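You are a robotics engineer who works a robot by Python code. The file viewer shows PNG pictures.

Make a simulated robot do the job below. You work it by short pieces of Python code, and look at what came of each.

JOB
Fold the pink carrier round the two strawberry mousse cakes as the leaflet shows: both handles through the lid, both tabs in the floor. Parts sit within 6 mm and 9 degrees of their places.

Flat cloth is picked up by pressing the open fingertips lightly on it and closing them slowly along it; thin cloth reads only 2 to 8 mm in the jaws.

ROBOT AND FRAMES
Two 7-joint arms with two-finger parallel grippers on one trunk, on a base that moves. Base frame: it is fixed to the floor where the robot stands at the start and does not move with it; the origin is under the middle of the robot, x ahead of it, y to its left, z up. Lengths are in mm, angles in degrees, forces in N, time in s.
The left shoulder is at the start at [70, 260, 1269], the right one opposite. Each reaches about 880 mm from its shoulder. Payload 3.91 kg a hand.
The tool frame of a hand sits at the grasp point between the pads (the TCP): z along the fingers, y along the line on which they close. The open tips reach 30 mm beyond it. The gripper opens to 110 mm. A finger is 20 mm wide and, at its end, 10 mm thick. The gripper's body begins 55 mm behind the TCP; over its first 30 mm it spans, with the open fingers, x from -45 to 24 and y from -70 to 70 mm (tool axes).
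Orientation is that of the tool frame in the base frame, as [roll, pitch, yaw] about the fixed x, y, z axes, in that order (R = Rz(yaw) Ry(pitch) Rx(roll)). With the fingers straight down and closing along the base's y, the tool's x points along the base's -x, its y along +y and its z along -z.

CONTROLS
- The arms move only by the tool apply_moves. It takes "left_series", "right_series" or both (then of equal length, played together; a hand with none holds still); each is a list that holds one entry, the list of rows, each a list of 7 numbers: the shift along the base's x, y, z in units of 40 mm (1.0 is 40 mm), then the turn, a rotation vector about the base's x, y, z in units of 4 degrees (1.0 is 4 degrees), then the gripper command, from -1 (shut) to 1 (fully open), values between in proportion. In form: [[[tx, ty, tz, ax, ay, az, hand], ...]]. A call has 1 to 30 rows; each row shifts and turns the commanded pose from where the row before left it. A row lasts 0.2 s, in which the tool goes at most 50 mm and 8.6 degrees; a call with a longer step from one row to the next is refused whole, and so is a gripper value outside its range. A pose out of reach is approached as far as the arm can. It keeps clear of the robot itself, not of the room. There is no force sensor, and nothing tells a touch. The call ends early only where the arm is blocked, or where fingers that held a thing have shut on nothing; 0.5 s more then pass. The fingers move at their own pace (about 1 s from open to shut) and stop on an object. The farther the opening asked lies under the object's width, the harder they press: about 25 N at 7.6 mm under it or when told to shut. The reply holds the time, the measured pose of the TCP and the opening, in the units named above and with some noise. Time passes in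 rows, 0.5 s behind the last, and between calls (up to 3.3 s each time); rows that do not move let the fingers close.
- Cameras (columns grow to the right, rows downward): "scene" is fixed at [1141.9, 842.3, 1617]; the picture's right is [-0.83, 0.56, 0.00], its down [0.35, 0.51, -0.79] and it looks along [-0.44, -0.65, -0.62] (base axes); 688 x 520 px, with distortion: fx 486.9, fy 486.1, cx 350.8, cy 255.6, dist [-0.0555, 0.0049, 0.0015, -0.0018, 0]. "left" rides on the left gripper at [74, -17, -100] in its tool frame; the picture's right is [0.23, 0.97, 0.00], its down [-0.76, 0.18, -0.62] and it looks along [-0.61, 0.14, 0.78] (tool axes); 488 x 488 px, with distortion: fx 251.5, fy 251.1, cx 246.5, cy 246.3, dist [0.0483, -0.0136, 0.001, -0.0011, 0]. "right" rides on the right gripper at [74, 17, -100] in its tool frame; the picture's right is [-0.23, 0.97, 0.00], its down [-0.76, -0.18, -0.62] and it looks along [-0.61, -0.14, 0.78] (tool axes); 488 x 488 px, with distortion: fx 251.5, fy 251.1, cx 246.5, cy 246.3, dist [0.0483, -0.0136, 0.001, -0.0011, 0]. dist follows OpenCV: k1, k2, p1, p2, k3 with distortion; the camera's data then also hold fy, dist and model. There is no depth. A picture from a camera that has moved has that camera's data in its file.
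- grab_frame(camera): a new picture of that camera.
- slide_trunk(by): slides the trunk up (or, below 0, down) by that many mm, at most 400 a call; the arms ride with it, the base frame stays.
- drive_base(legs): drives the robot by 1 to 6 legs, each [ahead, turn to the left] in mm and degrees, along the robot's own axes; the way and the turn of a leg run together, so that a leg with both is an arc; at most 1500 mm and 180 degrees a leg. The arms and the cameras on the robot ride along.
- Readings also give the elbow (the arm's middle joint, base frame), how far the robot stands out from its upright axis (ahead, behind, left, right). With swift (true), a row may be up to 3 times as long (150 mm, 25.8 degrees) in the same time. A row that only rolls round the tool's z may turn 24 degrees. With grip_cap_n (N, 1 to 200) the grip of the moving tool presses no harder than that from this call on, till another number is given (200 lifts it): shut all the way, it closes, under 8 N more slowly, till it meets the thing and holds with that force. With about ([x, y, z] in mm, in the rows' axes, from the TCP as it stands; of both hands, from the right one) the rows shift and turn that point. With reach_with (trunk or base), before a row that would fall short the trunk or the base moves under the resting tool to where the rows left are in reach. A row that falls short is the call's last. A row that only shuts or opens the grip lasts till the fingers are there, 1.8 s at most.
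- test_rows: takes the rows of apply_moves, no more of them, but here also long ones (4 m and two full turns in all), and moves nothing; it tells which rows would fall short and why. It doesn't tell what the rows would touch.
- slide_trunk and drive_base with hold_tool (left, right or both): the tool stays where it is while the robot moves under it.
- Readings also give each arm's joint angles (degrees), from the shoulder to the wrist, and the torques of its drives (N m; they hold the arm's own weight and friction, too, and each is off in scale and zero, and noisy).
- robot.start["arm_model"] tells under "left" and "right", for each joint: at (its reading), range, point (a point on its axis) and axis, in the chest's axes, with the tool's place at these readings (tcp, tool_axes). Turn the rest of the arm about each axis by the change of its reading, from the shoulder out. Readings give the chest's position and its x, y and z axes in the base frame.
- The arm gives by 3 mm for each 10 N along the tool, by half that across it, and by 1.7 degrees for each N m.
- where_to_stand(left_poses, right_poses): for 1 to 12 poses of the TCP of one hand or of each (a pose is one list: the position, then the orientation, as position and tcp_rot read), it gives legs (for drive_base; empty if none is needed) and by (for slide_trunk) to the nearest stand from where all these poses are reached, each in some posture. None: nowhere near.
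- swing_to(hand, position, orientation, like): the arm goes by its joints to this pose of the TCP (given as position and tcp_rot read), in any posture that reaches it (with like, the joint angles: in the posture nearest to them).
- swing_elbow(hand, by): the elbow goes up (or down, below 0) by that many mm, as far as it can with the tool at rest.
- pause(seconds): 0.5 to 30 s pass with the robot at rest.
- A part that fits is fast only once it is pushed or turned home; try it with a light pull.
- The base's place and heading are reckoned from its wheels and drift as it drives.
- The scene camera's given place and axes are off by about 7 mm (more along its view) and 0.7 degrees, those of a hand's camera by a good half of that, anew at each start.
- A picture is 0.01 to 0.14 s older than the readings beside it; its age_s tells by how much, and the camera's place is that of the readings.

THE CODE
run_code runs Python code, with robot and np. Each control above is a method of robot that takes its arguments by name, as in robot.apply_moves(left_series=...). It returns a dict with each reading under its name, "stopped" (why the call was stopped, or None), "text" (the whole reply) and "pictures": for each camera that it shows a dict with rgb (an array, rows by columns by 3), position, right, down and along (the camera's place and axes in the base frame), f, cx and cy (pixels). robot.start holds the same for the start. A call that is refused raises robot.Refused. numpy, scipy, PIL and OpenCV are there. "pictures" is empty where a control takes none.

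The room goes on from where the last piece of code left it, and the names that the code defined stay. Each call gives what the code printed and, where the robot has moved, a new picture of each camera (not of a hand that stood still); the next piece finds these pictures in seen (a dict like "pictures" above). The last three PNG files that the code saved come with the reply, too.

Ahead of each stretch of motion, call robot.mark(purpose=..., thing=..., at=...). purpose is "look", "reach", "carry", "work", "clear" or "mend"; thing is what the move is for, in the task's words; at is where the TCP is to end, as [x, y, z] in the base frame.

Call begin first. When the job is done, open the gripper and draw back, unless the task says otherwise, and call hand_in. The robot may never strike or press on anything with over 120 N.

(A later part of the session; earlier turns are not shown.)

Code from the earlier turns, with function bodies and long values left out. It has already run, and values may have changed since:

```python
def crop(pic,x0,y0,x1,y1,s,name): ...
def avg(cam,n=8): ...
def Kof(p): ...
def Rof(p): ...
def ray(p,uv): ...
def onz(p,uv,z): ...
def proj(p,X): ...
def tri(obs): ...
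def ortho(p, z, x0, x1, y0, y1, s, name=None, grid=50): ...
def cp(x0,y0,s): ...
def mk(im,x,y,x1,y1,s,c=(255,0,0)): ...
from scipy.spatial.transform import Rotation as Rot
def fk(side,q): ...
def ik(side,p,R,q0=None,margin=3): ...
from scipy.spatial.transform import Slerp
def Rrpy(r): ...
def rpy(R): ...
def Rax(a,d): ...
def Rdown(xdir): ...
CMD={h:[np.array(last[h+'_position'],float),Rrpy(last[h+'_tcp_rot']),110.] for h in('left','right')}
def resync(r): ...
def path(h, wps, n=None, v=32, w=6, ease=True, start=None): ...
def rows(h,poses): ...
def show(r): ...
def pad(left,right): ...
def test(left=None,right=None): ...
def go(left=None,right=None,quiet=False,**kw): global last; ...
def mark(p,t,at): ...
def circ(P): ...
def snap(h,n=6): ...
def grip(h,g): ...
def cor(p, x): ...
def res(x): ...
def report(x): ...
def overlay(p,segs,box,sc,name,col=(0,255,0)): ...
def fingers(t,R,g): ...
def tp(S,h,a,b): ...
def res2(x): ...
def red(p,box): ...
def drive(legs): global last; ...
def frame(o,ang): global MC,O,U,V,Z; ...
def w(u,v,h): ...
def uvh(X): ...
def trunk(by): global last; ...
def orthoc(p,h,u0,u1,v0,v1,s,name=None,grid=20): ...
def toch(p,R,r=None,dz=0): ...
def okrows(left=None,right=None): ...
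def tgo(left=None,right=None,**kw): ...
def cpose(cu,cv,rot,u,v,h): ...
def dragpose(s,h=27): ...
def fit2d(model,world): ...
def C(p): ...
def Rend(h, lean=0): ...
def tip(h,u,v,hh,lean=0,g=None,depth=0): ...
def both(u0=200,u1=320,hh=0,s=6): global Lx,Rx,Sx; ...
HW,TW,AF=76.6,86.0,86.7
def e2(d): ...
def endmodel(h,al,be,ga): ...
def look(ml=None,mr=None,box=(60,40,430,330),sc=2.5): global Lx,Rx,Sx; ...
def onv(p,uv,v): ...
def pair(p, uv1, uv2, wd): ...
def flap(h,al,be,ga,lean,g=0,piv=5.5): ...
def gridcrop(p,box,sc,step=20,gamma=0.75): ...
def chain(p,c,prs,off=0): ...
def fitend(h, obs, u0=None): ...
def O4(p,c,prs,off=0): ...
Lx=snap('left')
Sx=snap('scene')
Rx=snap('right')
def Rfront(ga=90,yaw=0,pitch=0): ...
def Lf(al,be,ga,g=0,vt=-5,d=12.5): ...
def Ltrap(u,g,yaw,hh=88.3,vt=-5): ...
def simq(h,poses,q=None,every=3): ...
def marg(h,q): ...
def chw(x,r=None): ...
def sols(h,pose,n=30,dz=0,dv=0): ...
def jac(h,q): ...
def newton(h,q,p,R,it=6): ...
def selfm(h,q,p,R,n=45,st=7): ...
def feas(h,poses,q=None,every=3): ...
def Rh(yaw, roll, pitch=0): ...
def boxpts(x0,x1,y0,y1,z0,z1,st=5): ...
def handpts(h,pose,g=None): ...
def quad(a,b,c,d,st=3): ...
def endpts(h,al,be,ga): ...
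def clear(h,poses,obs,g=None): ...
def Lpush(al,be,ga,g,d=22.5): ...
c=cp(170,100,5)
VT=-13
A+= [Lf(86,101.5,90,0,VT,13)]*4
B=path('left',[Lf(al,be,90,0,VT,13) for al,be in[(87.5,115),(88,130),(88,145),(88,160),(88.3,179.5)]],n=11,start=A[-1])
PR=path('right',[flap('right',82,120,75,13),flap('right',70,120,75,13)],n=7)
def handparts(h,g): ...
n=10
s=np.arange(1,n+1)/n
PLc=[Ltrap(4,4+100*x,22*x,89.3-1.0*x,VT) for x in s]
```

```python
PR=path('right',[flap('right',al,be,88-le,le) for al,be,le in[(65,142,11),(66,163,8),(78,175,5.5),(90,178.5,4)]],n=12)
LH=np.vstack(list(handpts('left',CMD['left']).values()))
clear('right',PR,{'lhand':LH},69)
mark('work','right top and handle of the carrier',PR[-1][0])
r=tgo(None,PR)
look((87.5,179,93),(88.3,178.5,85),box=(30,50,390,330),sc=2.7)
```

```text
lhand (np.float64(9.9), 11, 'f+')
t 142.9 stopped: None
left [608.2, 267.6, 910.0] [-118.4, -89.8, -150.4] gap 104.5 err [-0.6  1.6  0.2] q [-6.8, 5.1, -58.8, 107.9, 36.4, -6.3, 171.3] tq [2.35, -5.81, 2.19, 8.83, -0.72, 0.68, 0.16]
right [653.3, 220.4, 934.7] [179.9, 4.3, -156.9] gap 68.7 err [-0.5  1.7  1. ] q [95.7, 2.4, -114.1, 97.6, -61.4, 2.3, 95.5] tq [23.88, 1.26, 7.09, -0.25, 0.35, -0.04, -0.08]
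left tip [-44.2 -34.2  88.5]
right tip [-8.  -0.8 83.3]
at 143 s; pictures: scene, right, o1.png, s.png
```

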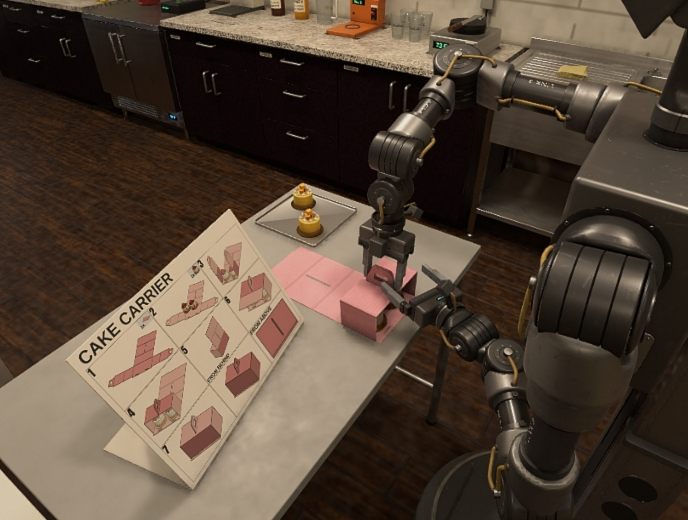

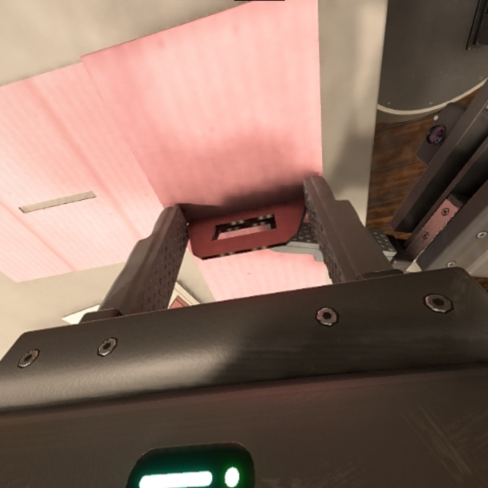

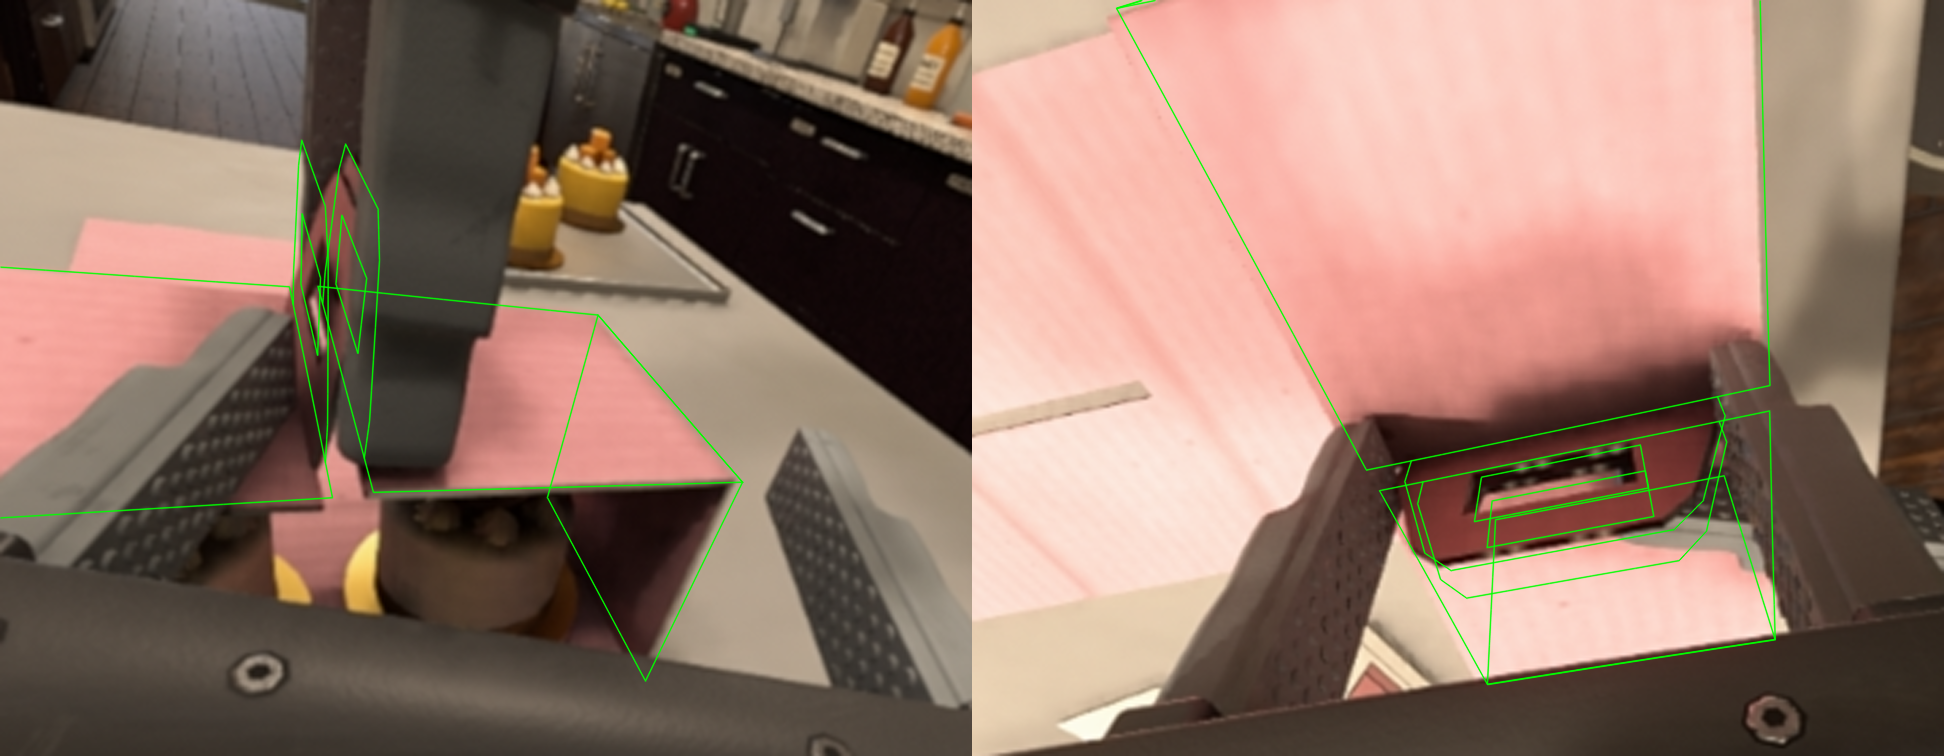

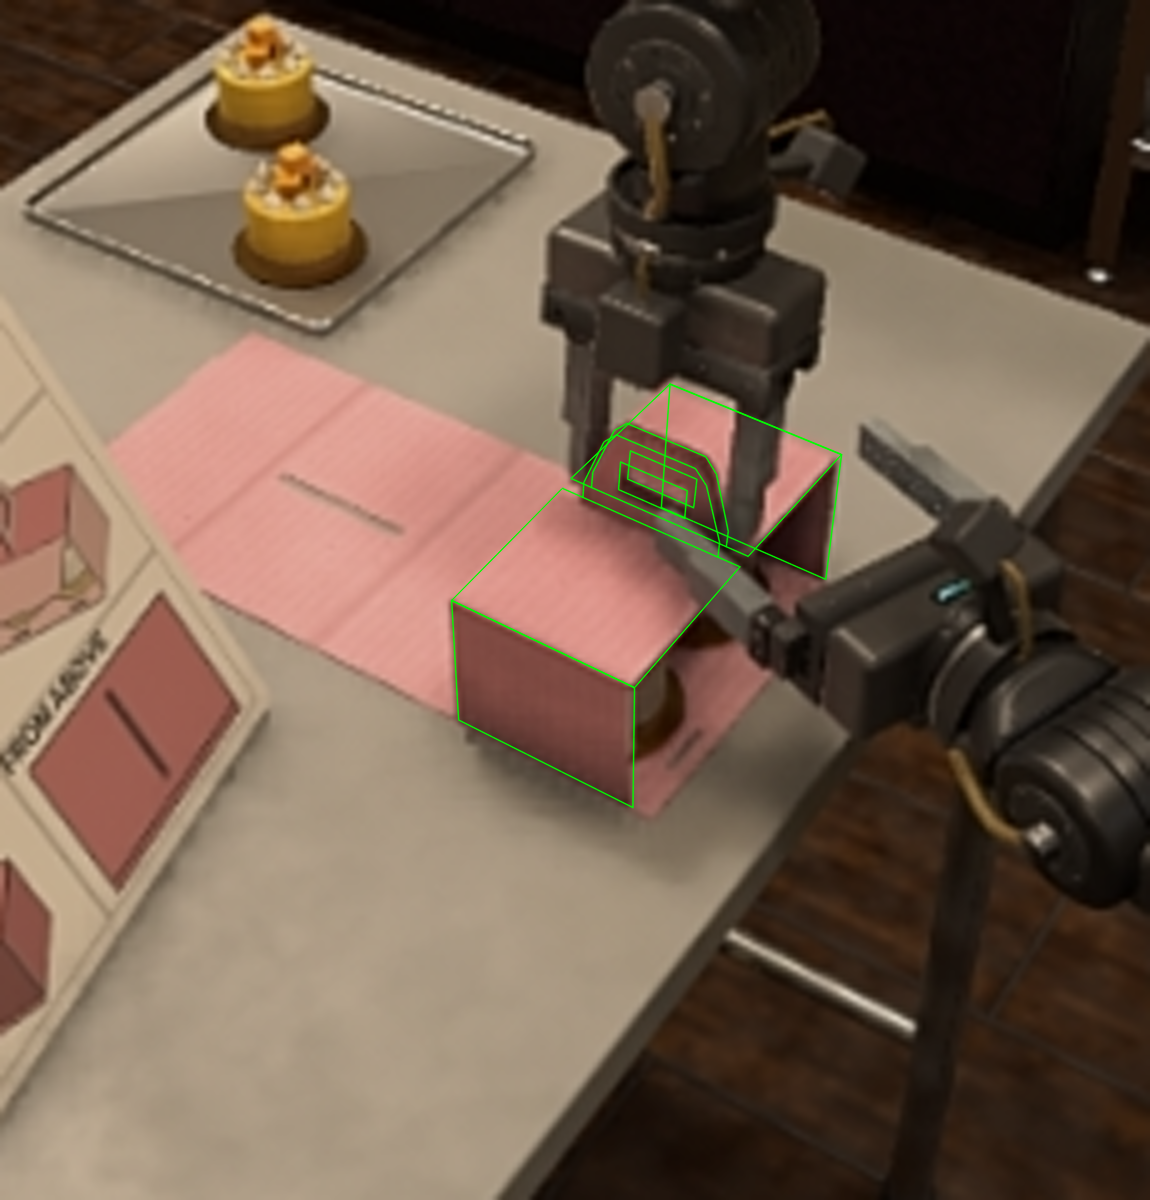

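```python
PLd=[Ltrap(4,g,y,hh,VT) for g,y,hh in[(100,22,91.5),(92,21,92.3),(80,18,92.3),(67,15,92.3),(54,12,92),(43,9.5,91),(36,8,89.3)]]
RH=np.vstack(list(handpts('right',CMD['right'],69).values()))
clear('left',PLd,{'rhand':RH})
mark('work','right top of the carrier',PLd[-1][0])
r=tgo(PLd)
look((87.5,179,93),(88.3,178.5,85),box=(30,50,390,330),sc=2.7)
```

```text
rhand (np.float64(5.2), 6, 'f-')
t 144.7 stopped: None
left [636.6, 262.7, 909.5] [-7.8, -89.8, 113.3] gap 35.8 err [ 0.4  1.3 -1.3] q [-9.8, -2.6, -55.3, 104.3, 45.5, -0.5, 165.6] tq [1.67, -7.76, 1.19, 7.89, -1.0, 0.37, 0.14]
right [652.6, 221.4, 934.4] [179.9, 4.1, -156.9] gap 68.7 err [-1.2  2.7  0.7] q [95.7, 2.3, -114.1, 97.4, -61.5, 2.3, 95.4] tq [25.16, -0.25, 7.51, -1.08, 0.49, -0.11, -0.06]
left tip [-12.9 -16.5  88.1]
right tip [-8.3 -2.  83. ]
at 145 s; pictures: scene, left, o1.png, s.png
```

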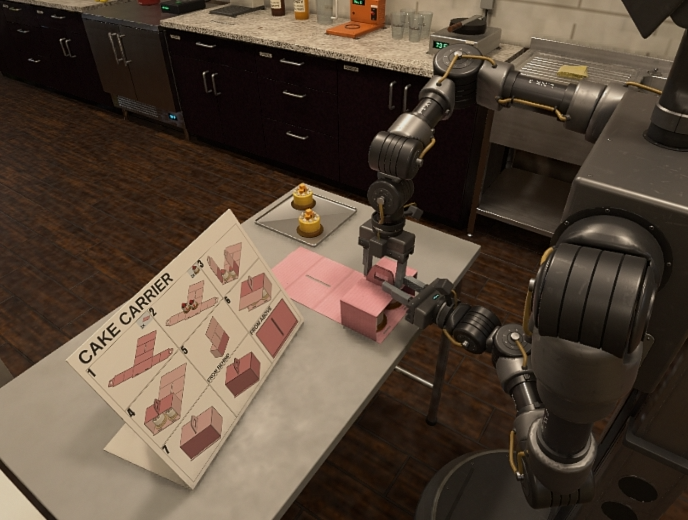

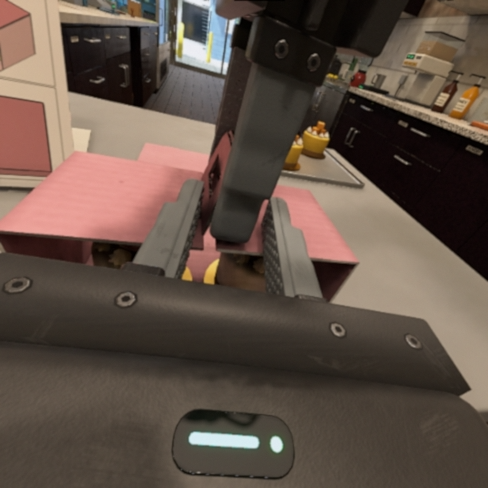

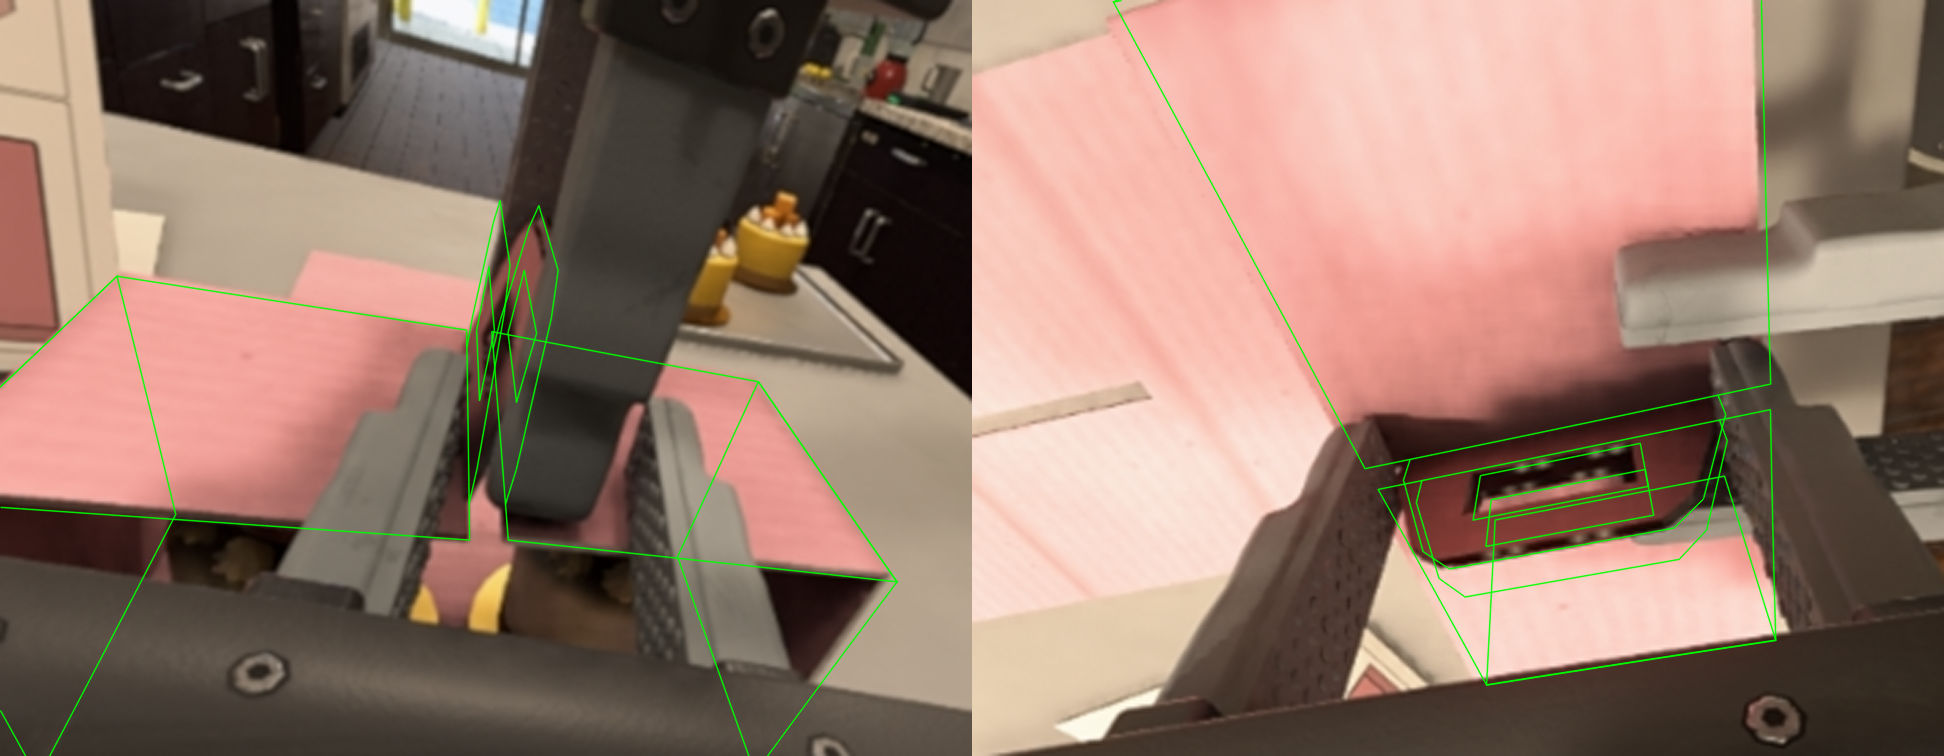

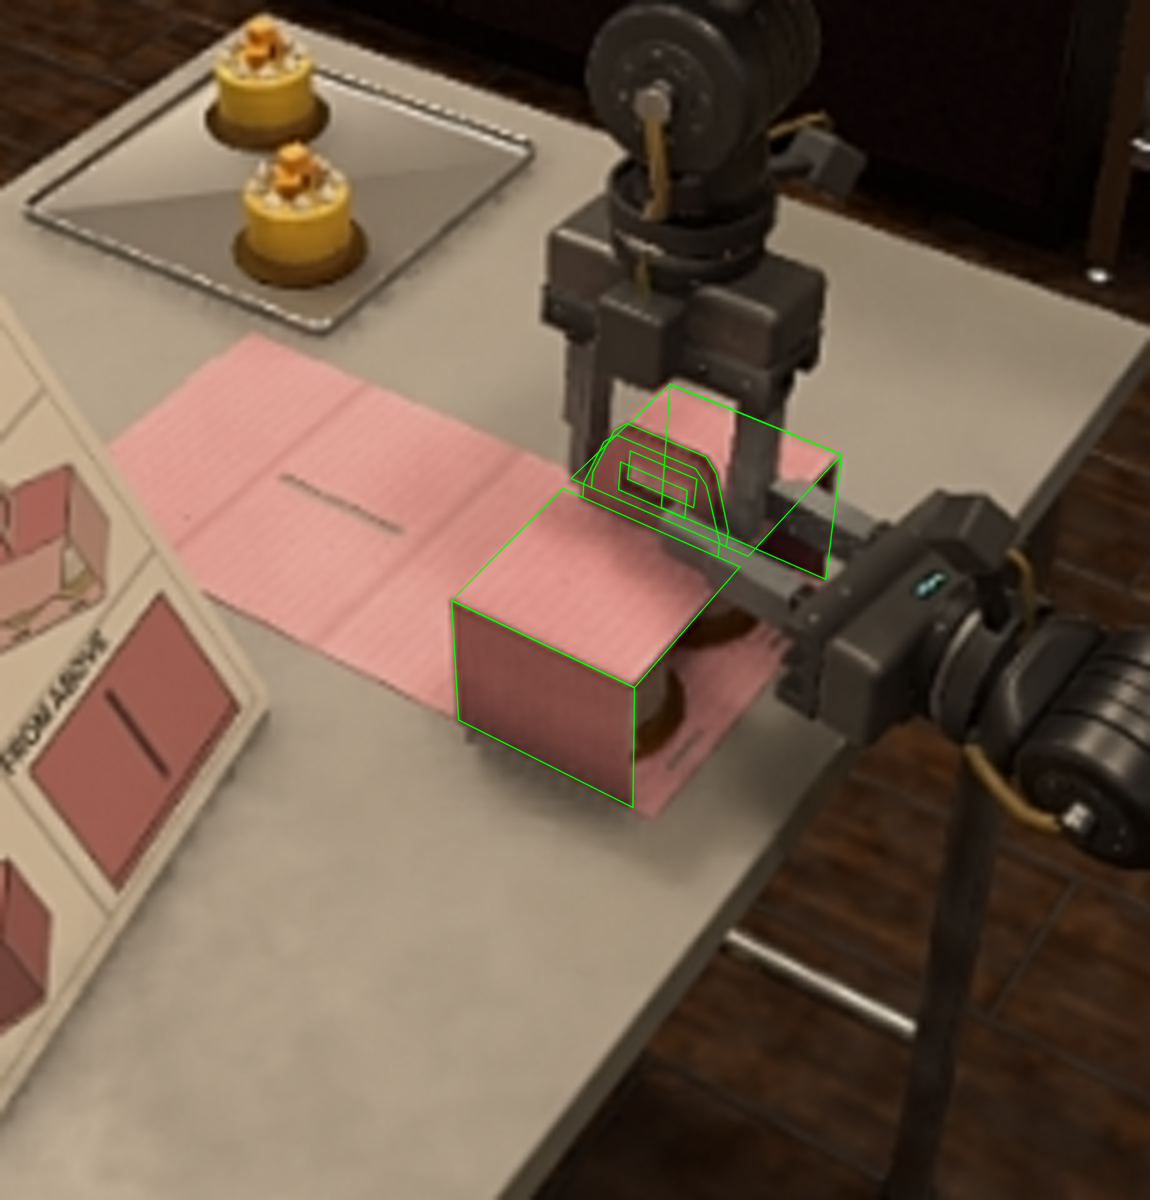

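```python
VB,HB,LL,FL=49.5,79.0,98.0,77.5
def Rs(lam,phi=0,cs=1):
    a=np.radians(lam);z=-np.cos(a)*Z+np.sin(a)*U;x=-V*cs
    return Rax(-U,phi)@np.c_[x,np.cross(z,x),z]
def scoop(u,v,hh,lam,g,phi=0,cs=1):
    R=Rs(lam,phi,cs);a=np.radians(lam);nn=Rax(-U,phi)@(np.cos(a)*U+np.sin(a)*Z)
    return [w(u,v,hh)-30*R[:,2]+nn*g/2,R,g]
def lidpt(a,b,r): return np.array([VB,-0.8])+HB*e2(a)+r*e2(b)
def lidgrip(a,b,r=70,g=0,ut=-68,cs=1):
    K=lidpt(a,b,r);return [w(ut-30,K[0],K[1]),Rs(90,b,cs),g]
for cs in(1,-1):
    up=[CMD['right'][0]+55*Z,CMD['right'][1],84]
    W=[up,scoop(-100,198,40,2,76,0,cs),scoop(-90,198,-2,2,76,0,cs),scoop(-84,198,12,40,76,0,cs),scoop(-80,196,25,75,76,9,cs),lidgrip(30,30,cs=cs),lidgrip(60,60,cs=cs),lidgrip(90,90,cs=cs),lidgrip(90,130,cs=cs),lidgrip(90,170,cs=cs),lidgrip(90,170,ut=-100,cs=cs)]
    P=path('right',W,n=30,ease=False);print('cs',cs);simq('right',P,every=2);test(None,P)
```

```text
cs 1
0 [ 101.    3. -111.  100.  -65.    7.   99.] 0.0 elbow [-250.  -25.  513.]
2 [  99.    5. -110.   93.  -67.    8.  114.] 0.0 elbow [-257.  -22.  499.]
4 [  96.    3. -112.   74.  -68.   12.  121.] 0.0 elbow [-249.  -20.  474.]
6 [  90.   -5. -118.   44.  -68.   21.  126.] 0.0 elbow [-197.  -25.  433.]
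8 [  80.  -16. -144.   21.  -52.   42.  148.] 4.8 elbow [-134.  -51.  363.]
10 [  82.    2. -121.   39.  -44.   33.  143.] 0.0 elbow [-241.  -26.  380.]
12 [  76.   16. -108.   47.  -31.   40.  138.] 0.0 elbow [-329.  -39.  351.]
14 [ 66.  20. -97.  42. -17.  55. 131.] 0.0 elbow [-359.  -66.  296.]
16 [ 59.  15. -92.  27.  -4.  74. 120.] 0.0 elbow [-325.  -80.  254.]
18 [ 58.  24. -93.  48.   7.  66. 107.] 0.0 elbow [-385.  -95.  259.]
20 [  62.   36. -101.   73.   15.   51.   88.] 0.0 elbow [-452. -112.  291.]
22 [  65.   41. -110.   88.   21.   42.   63.] 0.0 elbow [-485. -126.  312.]
24 [  66.   42. -116.   93.   25.   39.   38.] 0.0 elbow [-491. -129.  317.]
26 [  66.   41. -122.   93.   30.   38.   13.] 0.0 elbow [-487. -127.  312.]
28 [  64.   39. -126.   91.   36.   38.  -10.] 0.0 elbow [-475. -125.  298.]
29 [  65.   42. -128.   90.   39.   42.  -15.] 0.0 elbow [-492. -136.  304.]
every row is in reach
cs -1
0 [ 102.    3. -111.  100.  -64.    7.   96.] 0.0 elbow [-249.  -25.  515.]
2 [ 103.    3. -117.   93.  -60.   12.   66.] 0.0 elbow [-248.  -26.  521.]
4 [ 103.   -0. -127.   77.  -53.   21.   32.] 0.0 elbow [-230.  -26.  513.]
6 [  98.   -7. -143.   55.  -43.   36.    3.] 0.0 elbow [-188.  -27.  475.]
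8 [  80.  -16. -144.   21.  -52.   42.  -32.] 4.8 elbow [-134.  -51.  363.]
10 [  82.    2. -121.   39.  -44.   33.  -37.] 0.0 elbow [-241.  -26.  380.]
12 [  76.   16. -108.   47.  -31.   40.  -42.] 0.0 elbow [-329.  -39.  351.]
14 [ 66.  20. -97.  42. -17.  55. -49.] 0.0 elbow [-359.  -66.  296.]
16 [ 59.  15. -92.  27.  -4.  74. -60.] 0.0 elbow [-325.  -80.  254.]
18 [ 58.  24. -93.  48.   7.  66. -73.] 0.0 elbow [-385.  -95.  259.]
20 [  62.   36. -101.   73.   15.   51.  -92.] 0.0 elbow [-452. -112.  291.]
22 [  65.   41. -110.   88.   21.   42. -117.] 0.0 elbow [-485. -126.  312.]
24 [  66.   42. -116.   93.   25.   39. -142.] 0.0 elbow [-491. -129.  317.]
26 [  66.   41. -122.   93.   30.   38. -167.] 0.0 elbow [-487. -127.  312.]
28 [  67.   29. -144.   77.   65.   38. -169.] 25.6 elbow [-424.  -95.  293.]
29 [  64.   31. -144.   71.   72.   43. -169.] 30.9 elbow [-436. -107.  282.]
right hand would fall short: row 29, 30 (row 29: joint 3, 7 at its end (1 is at the shoulder); short by 9.0 mm and 7.0 degrees; another posture of the arm reaches the last pose; with reach_with the robot looks for a place from which the rows are in reach)
at 145 s; pictures: scene
```

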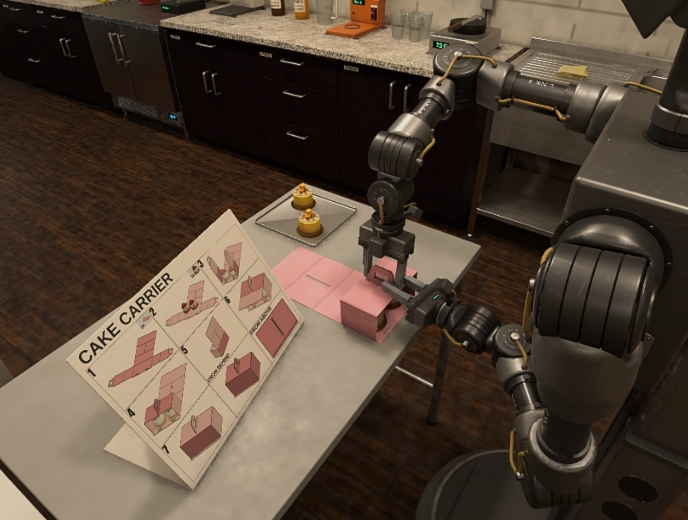

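```python
p0,R0,_=CMD['right']
PR=[[p0,R0,82]]*2
pre=scoop(-96,180,10,2,76,2)
PR+=path('right',[[p0+26*Z,R0,82],[p0+52*Z-14*U+6*V,R0,82],[w(-45,95,150),Slerp([0,1],Rot.from_matrix([R0,pre[1]]))(0.6).as_matrix(),78],scoop(-96,165,60,2,76,2),pre],v=30,w=7,start=PR[-1])
Lh=lambda u=0,g=0,hh=87.8,vt=VT:[w(u,vt-30,hh),Rfront(),g]
PL=[CMD['left']]*6+[Ltrap(3.5,28,6,89,VT),Ltrap(3,20,4,88.6,VT),Ltrap(2.5,12.5,2,88.2,VT),Lh(-1),Lh(0)]
LH=np.vstack(list(handpts('left',CMD['left']).values()))
BOX=np.vstack([endpts('left',90,180,90),endpts('right',90,180,90)])
clear('right',PR[4:],{'lhand':LH,'box':BOX});print(len(PR))
mark('reach','lid of the carrier',pre[0])
r=tgo(PL,PR)
look((90,180,90),(90,180,90),box=(30,50,420,330),sc=2.5)
```

```text
lhand (np.float64(33.8), 3, 'f+')
box (np.float64(11.8), 5, 'f+')
21
t 149.9 stopped: None
left [646.3, 263.8, 909.2] [100.7, -89.8, 12.7] gap 3.2 err [ 0.4  0.5 -0.1] q [-10.5, -7.0, -54.6, 101.4, 51.6, 3.4, 163.8] tq [1.82, -7.87, 1.09, 7.94, -0.74, 0.46, 0.12]
right [680.0, 37.2, 863.4] [177.8, 1.7, 113.4] gap 75.5 err [0.2 1.1 0.6] q [81.4, -8.8, -117.5, 31.7, -65.2, 17.2, 137.4] tq [29.16, -0.1, 3.39, -1.47, 0.13, -0.01, -0.1]
left tip [  0.6 -13.3  87.7]
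right tip [-57.4 178.9  11.9]
at 150 s; pictures: scene, right, left, o1.png, s.png
```

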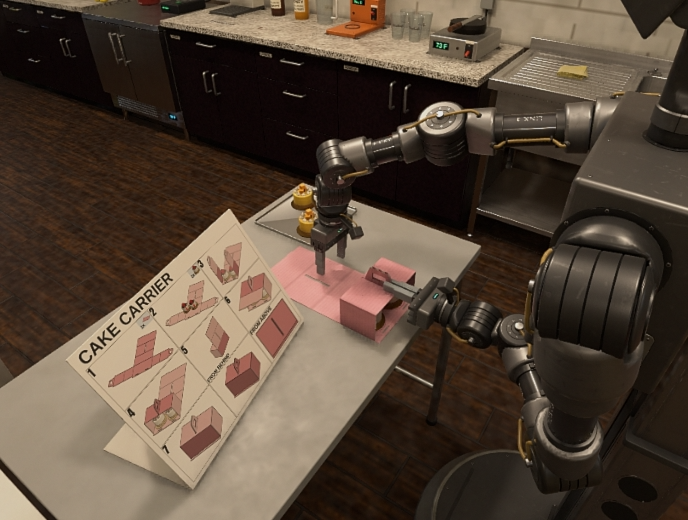

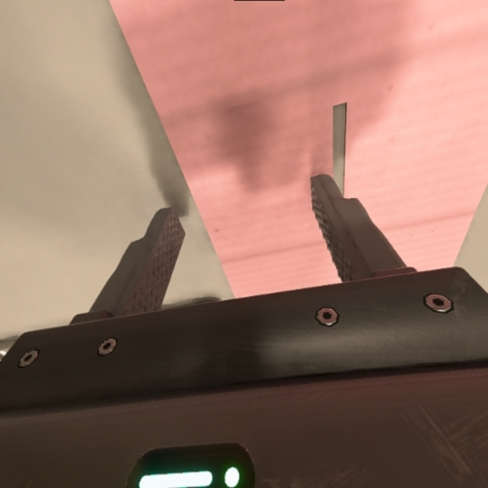

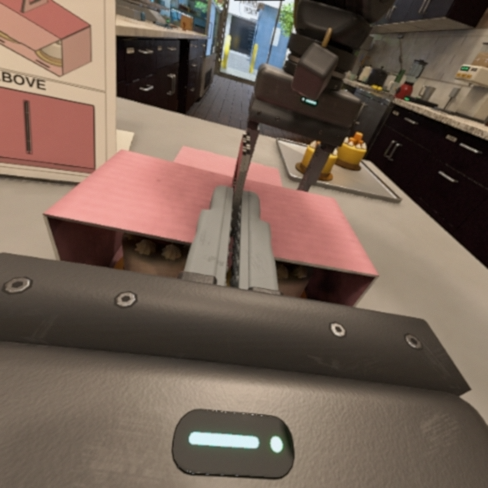

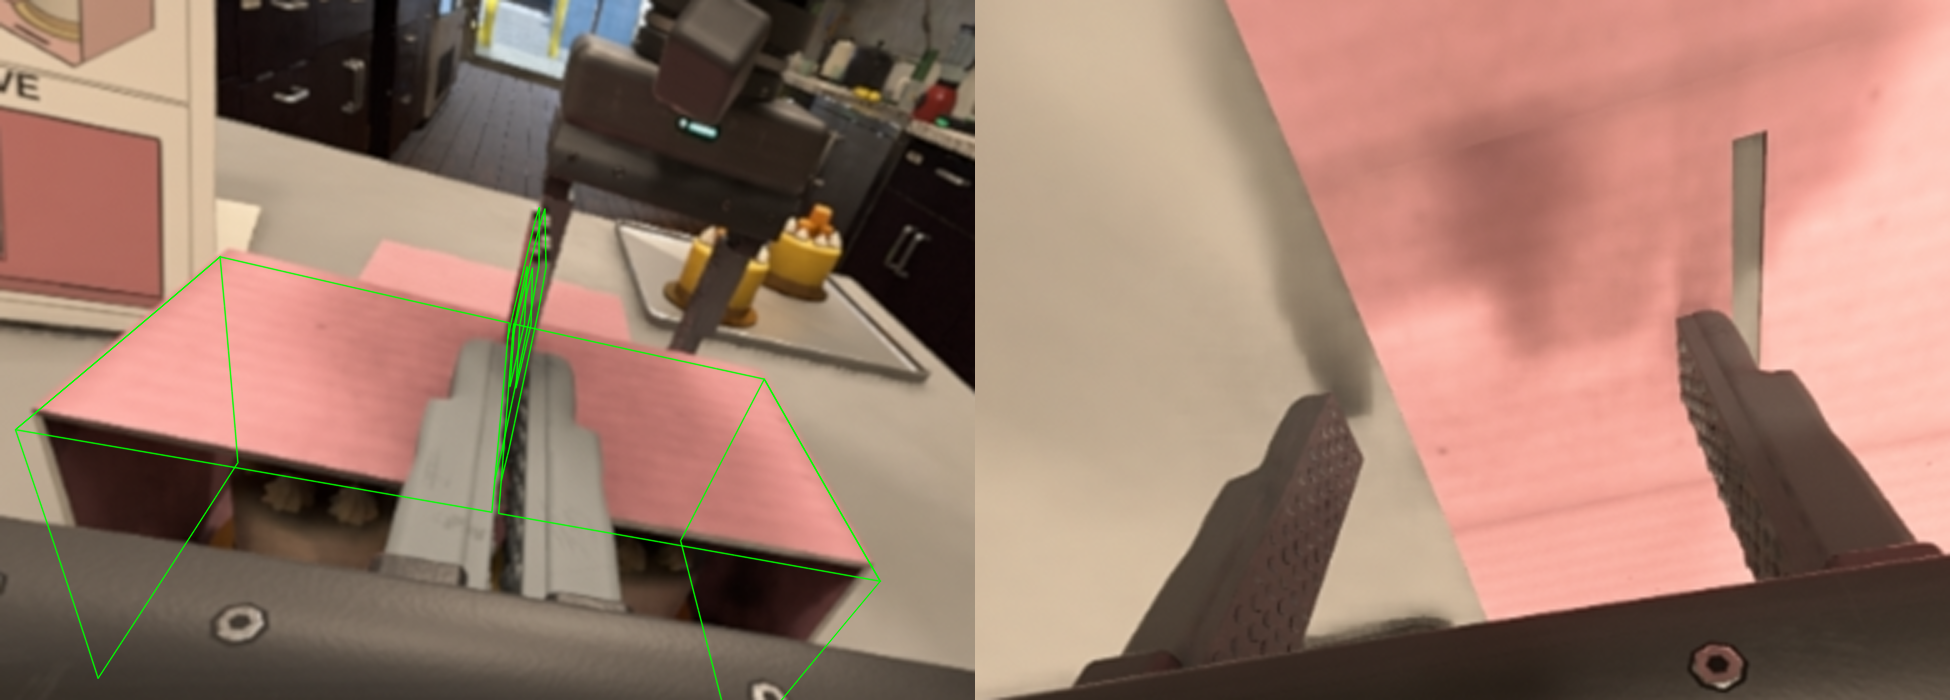

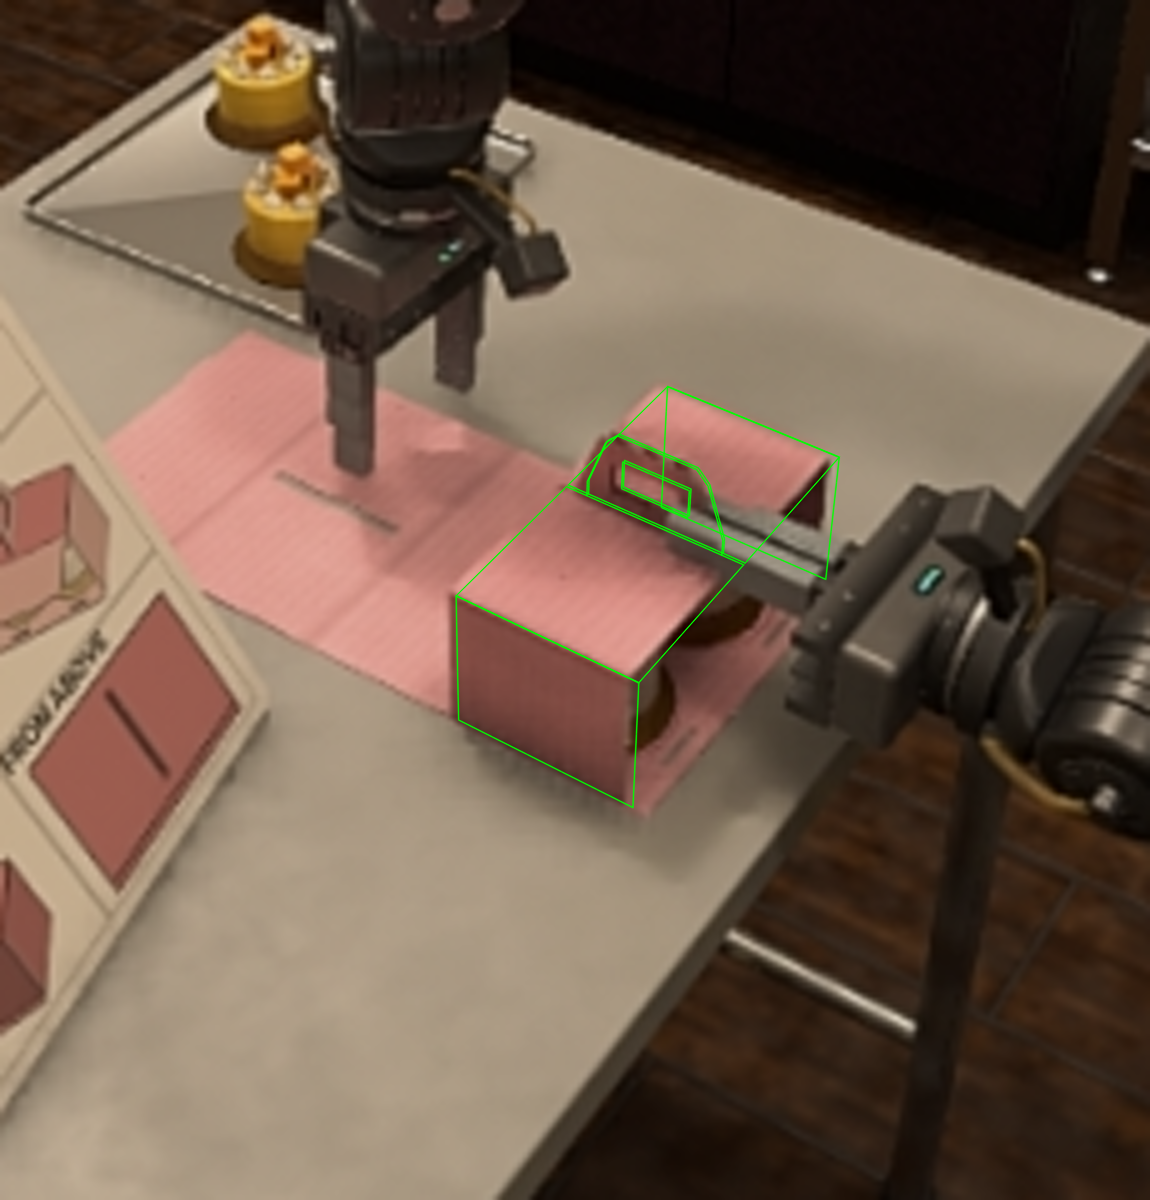

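```python
def redness(p):
    a=p['rgb'].astype(float);return (a[...,0]-a[...,1])/(a[...,0]+a[...,1]+1)
from scipy.ndimage import map_coordinates
def prof(p,A,B,n=121,img=None):
    X=np.linspace(A,B,n);uv=proj(C(p),X);im=redness(p) if img is None else img
    return map_coordinates(im,[uv[:,1],uv[:,0]],order=1,mode='nearest'),X
def edge(p,A,B,img=None):
    y,X=prof(p,A,B,img=img);a,b=y[:15].mean(),y[-15:].mean();f=np.clip((y-b)/(a-b),0,1);k=np.argmax(f<0.5)
    t=(f[k-1]-0.5)/(f[k-1]-f[k]+1e-9);return uvh(X[k-1]+t*(X[k]-X[k-1]))
for v in(100,120,150,180,210,240): print(v,edge(Rx,w(-94,v,0),w(-78,v,0)).round(2))
for v in(225,240,255,270): print(v,edge(Rx,w(80,v,0),w(94,v,0)).round(2))
for v in(150,160,170): print('slot',v,edge(Rx,w(-7,v,0),w(1,v,0)).round(2),edge(Rx,w(0,v,0),w(9,v,0)).round(2))
print(edge(Rx,w(0.5,136,0),w(0.5,152,0)).round(2))
orthoc(C(Rx),0,-120,100,90,280,5,'o1.png')
fp=handpts('right',[*Rx['tcp'],Rx['gap']])
g=Rx['gap'];segs=[[Rx['tcp'][0]+Rx['tcp'][1]@np.array(x) for x in[(10,s*g/2,0),(10,s*g/2,30),(-10,s*g/2,30),(-10,s*g/2,0)]] for s in(1,-1)]
overlay(C(Rx),segs,(120,150,380,280),6,'o2.png')
```

```text
100 [-88.19 100.     0.  ]
120 [-88.23 120.     0.  ]
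150 [-88.58 150.     0.  ]
180 [-88.52 180.     0.  ]
210 [-88.47 210.     0.  ]
240 [-88.67 240.     0.  ]
225 [ 86.37 225.     0.  ]
240 [ 86.47 240.     0.  ]
255 [ 87.04 255.     0.  ]
270 [ 87.1 270.    0. ]
slot 150 [ -4.49 150.     0.  ] [  1.25 150.     0.  ]
slot 160 [ -4.61 160.     0.  ] [  1.11 160.     0.  ]
slot 170 [ -4.58 170.     0.  ] [  0.98 170.     0.  ]
[  0.5 143.4   0. ]
at 150 s; pictures: o1.png, o2.png
```

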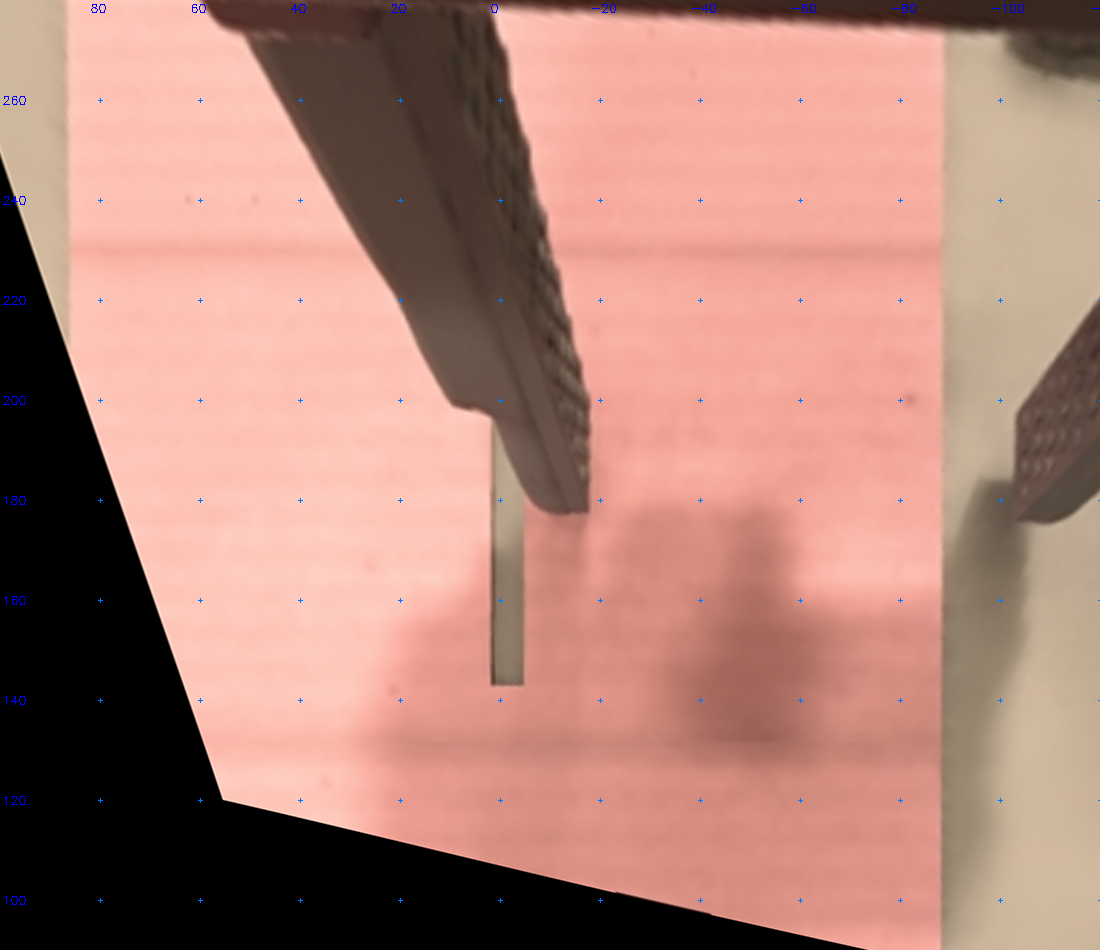

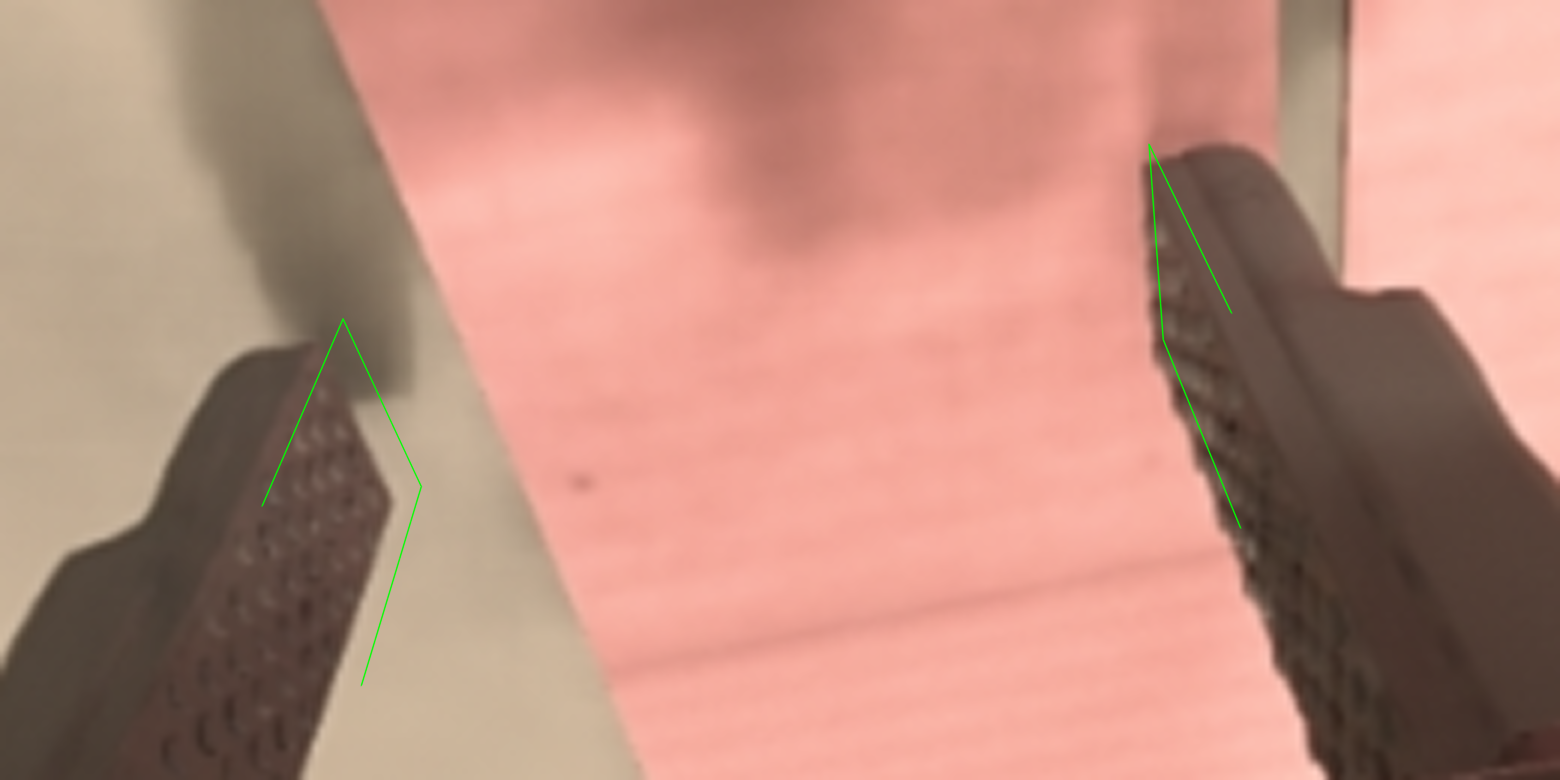

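```python
def Rsc(lam,phi,psi=0):
    # pitch about u (wrist toward the robot), small yaw (far corner inward), then lean about v (wrist to the right)
    return Rax(V,-lam)@Rax(Z,psi)@Rs(0,phi)
print(np.abs(Rsc(40,0)-Rs(40,0)).max())
def sc(u,v,hh,lam,phi,psi=0,g=110):
    R=Rsc(lam,phi,psi);sy=np.sign(Rs(0)[:,1]@U)
    return [w(u,v,hh)-R@np.array([-10,-sy*g/2,30]),R,g]
sy=np.sign(Rs(0)[:,1]@U);print(sy)
vc=176
S=[sc(-95,185,9,2,1.5,0.7,88),sc(-94,181,7,1.8,1,1.4,100),sc(-93,178,4.5,1.6,0.5,2,110),sc(-92,vc,1,1.5,0,2.6),sc(-90.5,vc,-2.5,1.5,0,3),sc(-88,vc,-2.5,1.5,0,3),sc(-85.5,vc,-2.3,1.5,0,3)]
S+=[sc(u,vc,hh,la,ph,ps) for u,hh,la,ph,ps in[(-84,-0.4,3.5,3,3),(-82.6,2.3,8,8,2.3),(-81.3,5.4,13.5,14,1.3),(-80.1,8.5,19.5,19.5,0.3),(-79.1,11.5,26,24.5,0),(-78.3,14,33,28,0),(-77.6,16,40,30,0),(-77,17,45,30.5,0)]]
for p in S:
    hp=handpts('right',p);near=uvh(p[0]+p[1]@np.array([10,-sy*p[2]/2,30]))
    print(near.round(1),{k:round(uvh(v)[:,2].min(),1) for k,v in hp.items()})
simq('right',S,every=1);test(None,S);clear('right',S,{'box':BOX+3*V})
print([round(np.linalg.norm(r[3:6])*4,1) for r in rows('right',S)])
```

```text
1.2855752193730785
1.0
[-95.3 165.    8.5] {'f+': np.float64(5.1), 'f-': np.float64(8.5), 'body': np.float64(89.1), 'cam': np.float64(121.2), 'wrist': np.float64(155.1)}
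[-94.5 161.    6.7] {'f+': np.float64(3.2), 'f-': np.float64(6.7), 'body': np.float64(87.6), 'cam': np.float64(120.4), 'wrist': np.float64(153.6)}
[-93.7 158.    4.3] {'f+': np.float64(1.0), 'f-': np.float64(4.3), 'body': np.float64(85.7), 'cam': np.float64(119.0), 'wrist': np.float64(151.5)}
[-92.9 156.    1. ] {'f+': np.float64(-2.1), 'f-': np.float64(1.0), 'body': np.float64(82.7), 'cam': np.float64(116.6), 'wrist': np.float64(148.3)}
[-91.5 156.   -2.5] {'f+': np.float64(-5.6), 'f-': np.float64(-2.5), 'body': np.float64(79.2), 'cam': np.float64(113.1), 'wrist': np.float64(144.8)}
[-89.  156.   -2.5] {'f+': np.float64(-5.6), 'f-': np.float64(-2.5), 'body': np.float64(79.2), 'cam': np.float64(113.1), 'wrist': np.float64(144.8)}
[-86.5 156.   -2.3] {'f+': np.float64(-5.4), 'f-': np.float64(-2.3), 'body': np.float64(79.4), 'cam': np.float64(113.3), 'wrist': np.float64(145.0)}
[-85.1 156.1  -1.4] {'f+': np.float64(-8.7), 'f-': np.float64(-1.4), 'body': np.float64(75.1), 'cam': np.float64(106.2), 'wrist': np.float64(141.8)}
[-83.8 156.2  -0.3] {'f+': np.float64(-17.0), 'f-': np.float64(-0.3), 'body': np.float64(63.8), 'cam': np.float64(90.8), 'wrist': np.float64(132.0)}
[-82.9 156.6   0.8] {'f+': np.float64(-27.2), 'f-': np.float64(0.8), 'body': np.float64(48.7), 'cam': np.float64(70.1), 'wrist': np.float64(117.3)}
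[-82.4 157.1   2.2] {'f+': np.float64(-37.8), 'f-': np.float64(2.2), 'body': np.float64(31.7), 'cam': np.float64(48.3), 'wrist': np.float64(99.9)}
[-82.7 157.8   4. ] {'f+': np.float64(-48.6), 'f-': np.float64(4.0), 'body': np.float64(13.5), 'cam': np.float64(26.7), 'wrist': np.float64(80.5)}
[-83.4 158.3   6.1] {'f+': np.float64(-59.2), 'f-': np.float64(6.1), 'body': np.float64(-4.5), 'cam': np.float64(8.0), 'wrist': np.float64(60.9)}
[-84.  158.7   8.3] {'f+': np.float64(-68.8), 'f-': np.float64(8.3), 'body': np.float64(-21.0), 'cam': np.float64(-7.0), 'wrist': np.float64(42.8)}
[-84.2 158.8   9.8] {'f+': np.float64(-75.0), 'f-': np.float64(9.8), 'body': np.float64(-31.8), 'cam': np.float64(-15.6), 'wrist': np.float64(30.3)}
0 [  81.  -15. -129.   24.  -65.   25.  139.] 0.0 elbow [-132.  -50.  371.]
1 [  80.  -16. -129.   24.  -65.   26.  139.] 0.0 elbow [-128.  -52.  369.]
2 [  80.  -17. -131.   23.  -64.   28.  139.] 0.0 elbow [-122.  -54.  367.]
3 [  80.  -17. -132.   23.  -64.   29.  139.] 0.0 elbow [-120.  -56.  364.]
4 [  79.  -18. -134.   22.  -63.   31.  140.] 0.0 elbow [-117.  -58.  361.]
5 [  79.  -19. -135.   22.  -62.   32.  140.] 0.0 elbow [-114.  -59.  360.]
6 [  79.  -19. -137.   21.  -62.   33.  141.] 0.0 elbow [-111.  -61.  359.]
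7 [  80.  -17. -129.   28.  -63.   22.  142.] 0.0 elbow [-123.  -53.  369.]
8 [  81.  -17. -128.   35.  -64.   12.  147.] 0.0 elbow [-124.  -52.  374.]
9 [  81.  -18. -130.   38.  -65.    3.  152.] 0.0 elbow [-113.  -57.  372.]
10 [  75.  -20. -117.   31.  -71.  -16.  144.] 0.0 elbow [-101.  -70.  345.]
11 [ 68. -20. -98.  26. -72. -44. 131.] 0.0 elbow [-98. -81. 317.]
12 [ 63. -20. -86.  24. -66. -64. 118.] 0.0 elbow [-98. -91. 295.]
13 [ 59. -20. -81.  24. -54. -76. 103.] 0.0 elbow [ -98. -102.  276.]
14 [ 56. -20. -80.  25. -42. -83.  90.] 0.0 elbow [ -98. -110.  262.]
right hand would fall short: row 13 (row 13: the arm would meet the robot's body; short by 6.0 mm and 7.0 degrees; another posture of the arm reaches the last pose; with reach_with the robot looks for a place from which the rows are in reach)
box (np.float64(0.2), 12, 'cam')
[np.float64(4.1), np.float64(0.9), np.float64(0.8), np.float64(0.8), np.float64(0.4), np.float64(0.0), np.float64(0.0), np.float64(3.5), np.float64(6.6), np.float64(8.1), np.float64(8.1), np.float64(8.2), np.float64(7.8), np.float64(7.3), np.float64(5.0)]
at 150 s; pictures: scene
```

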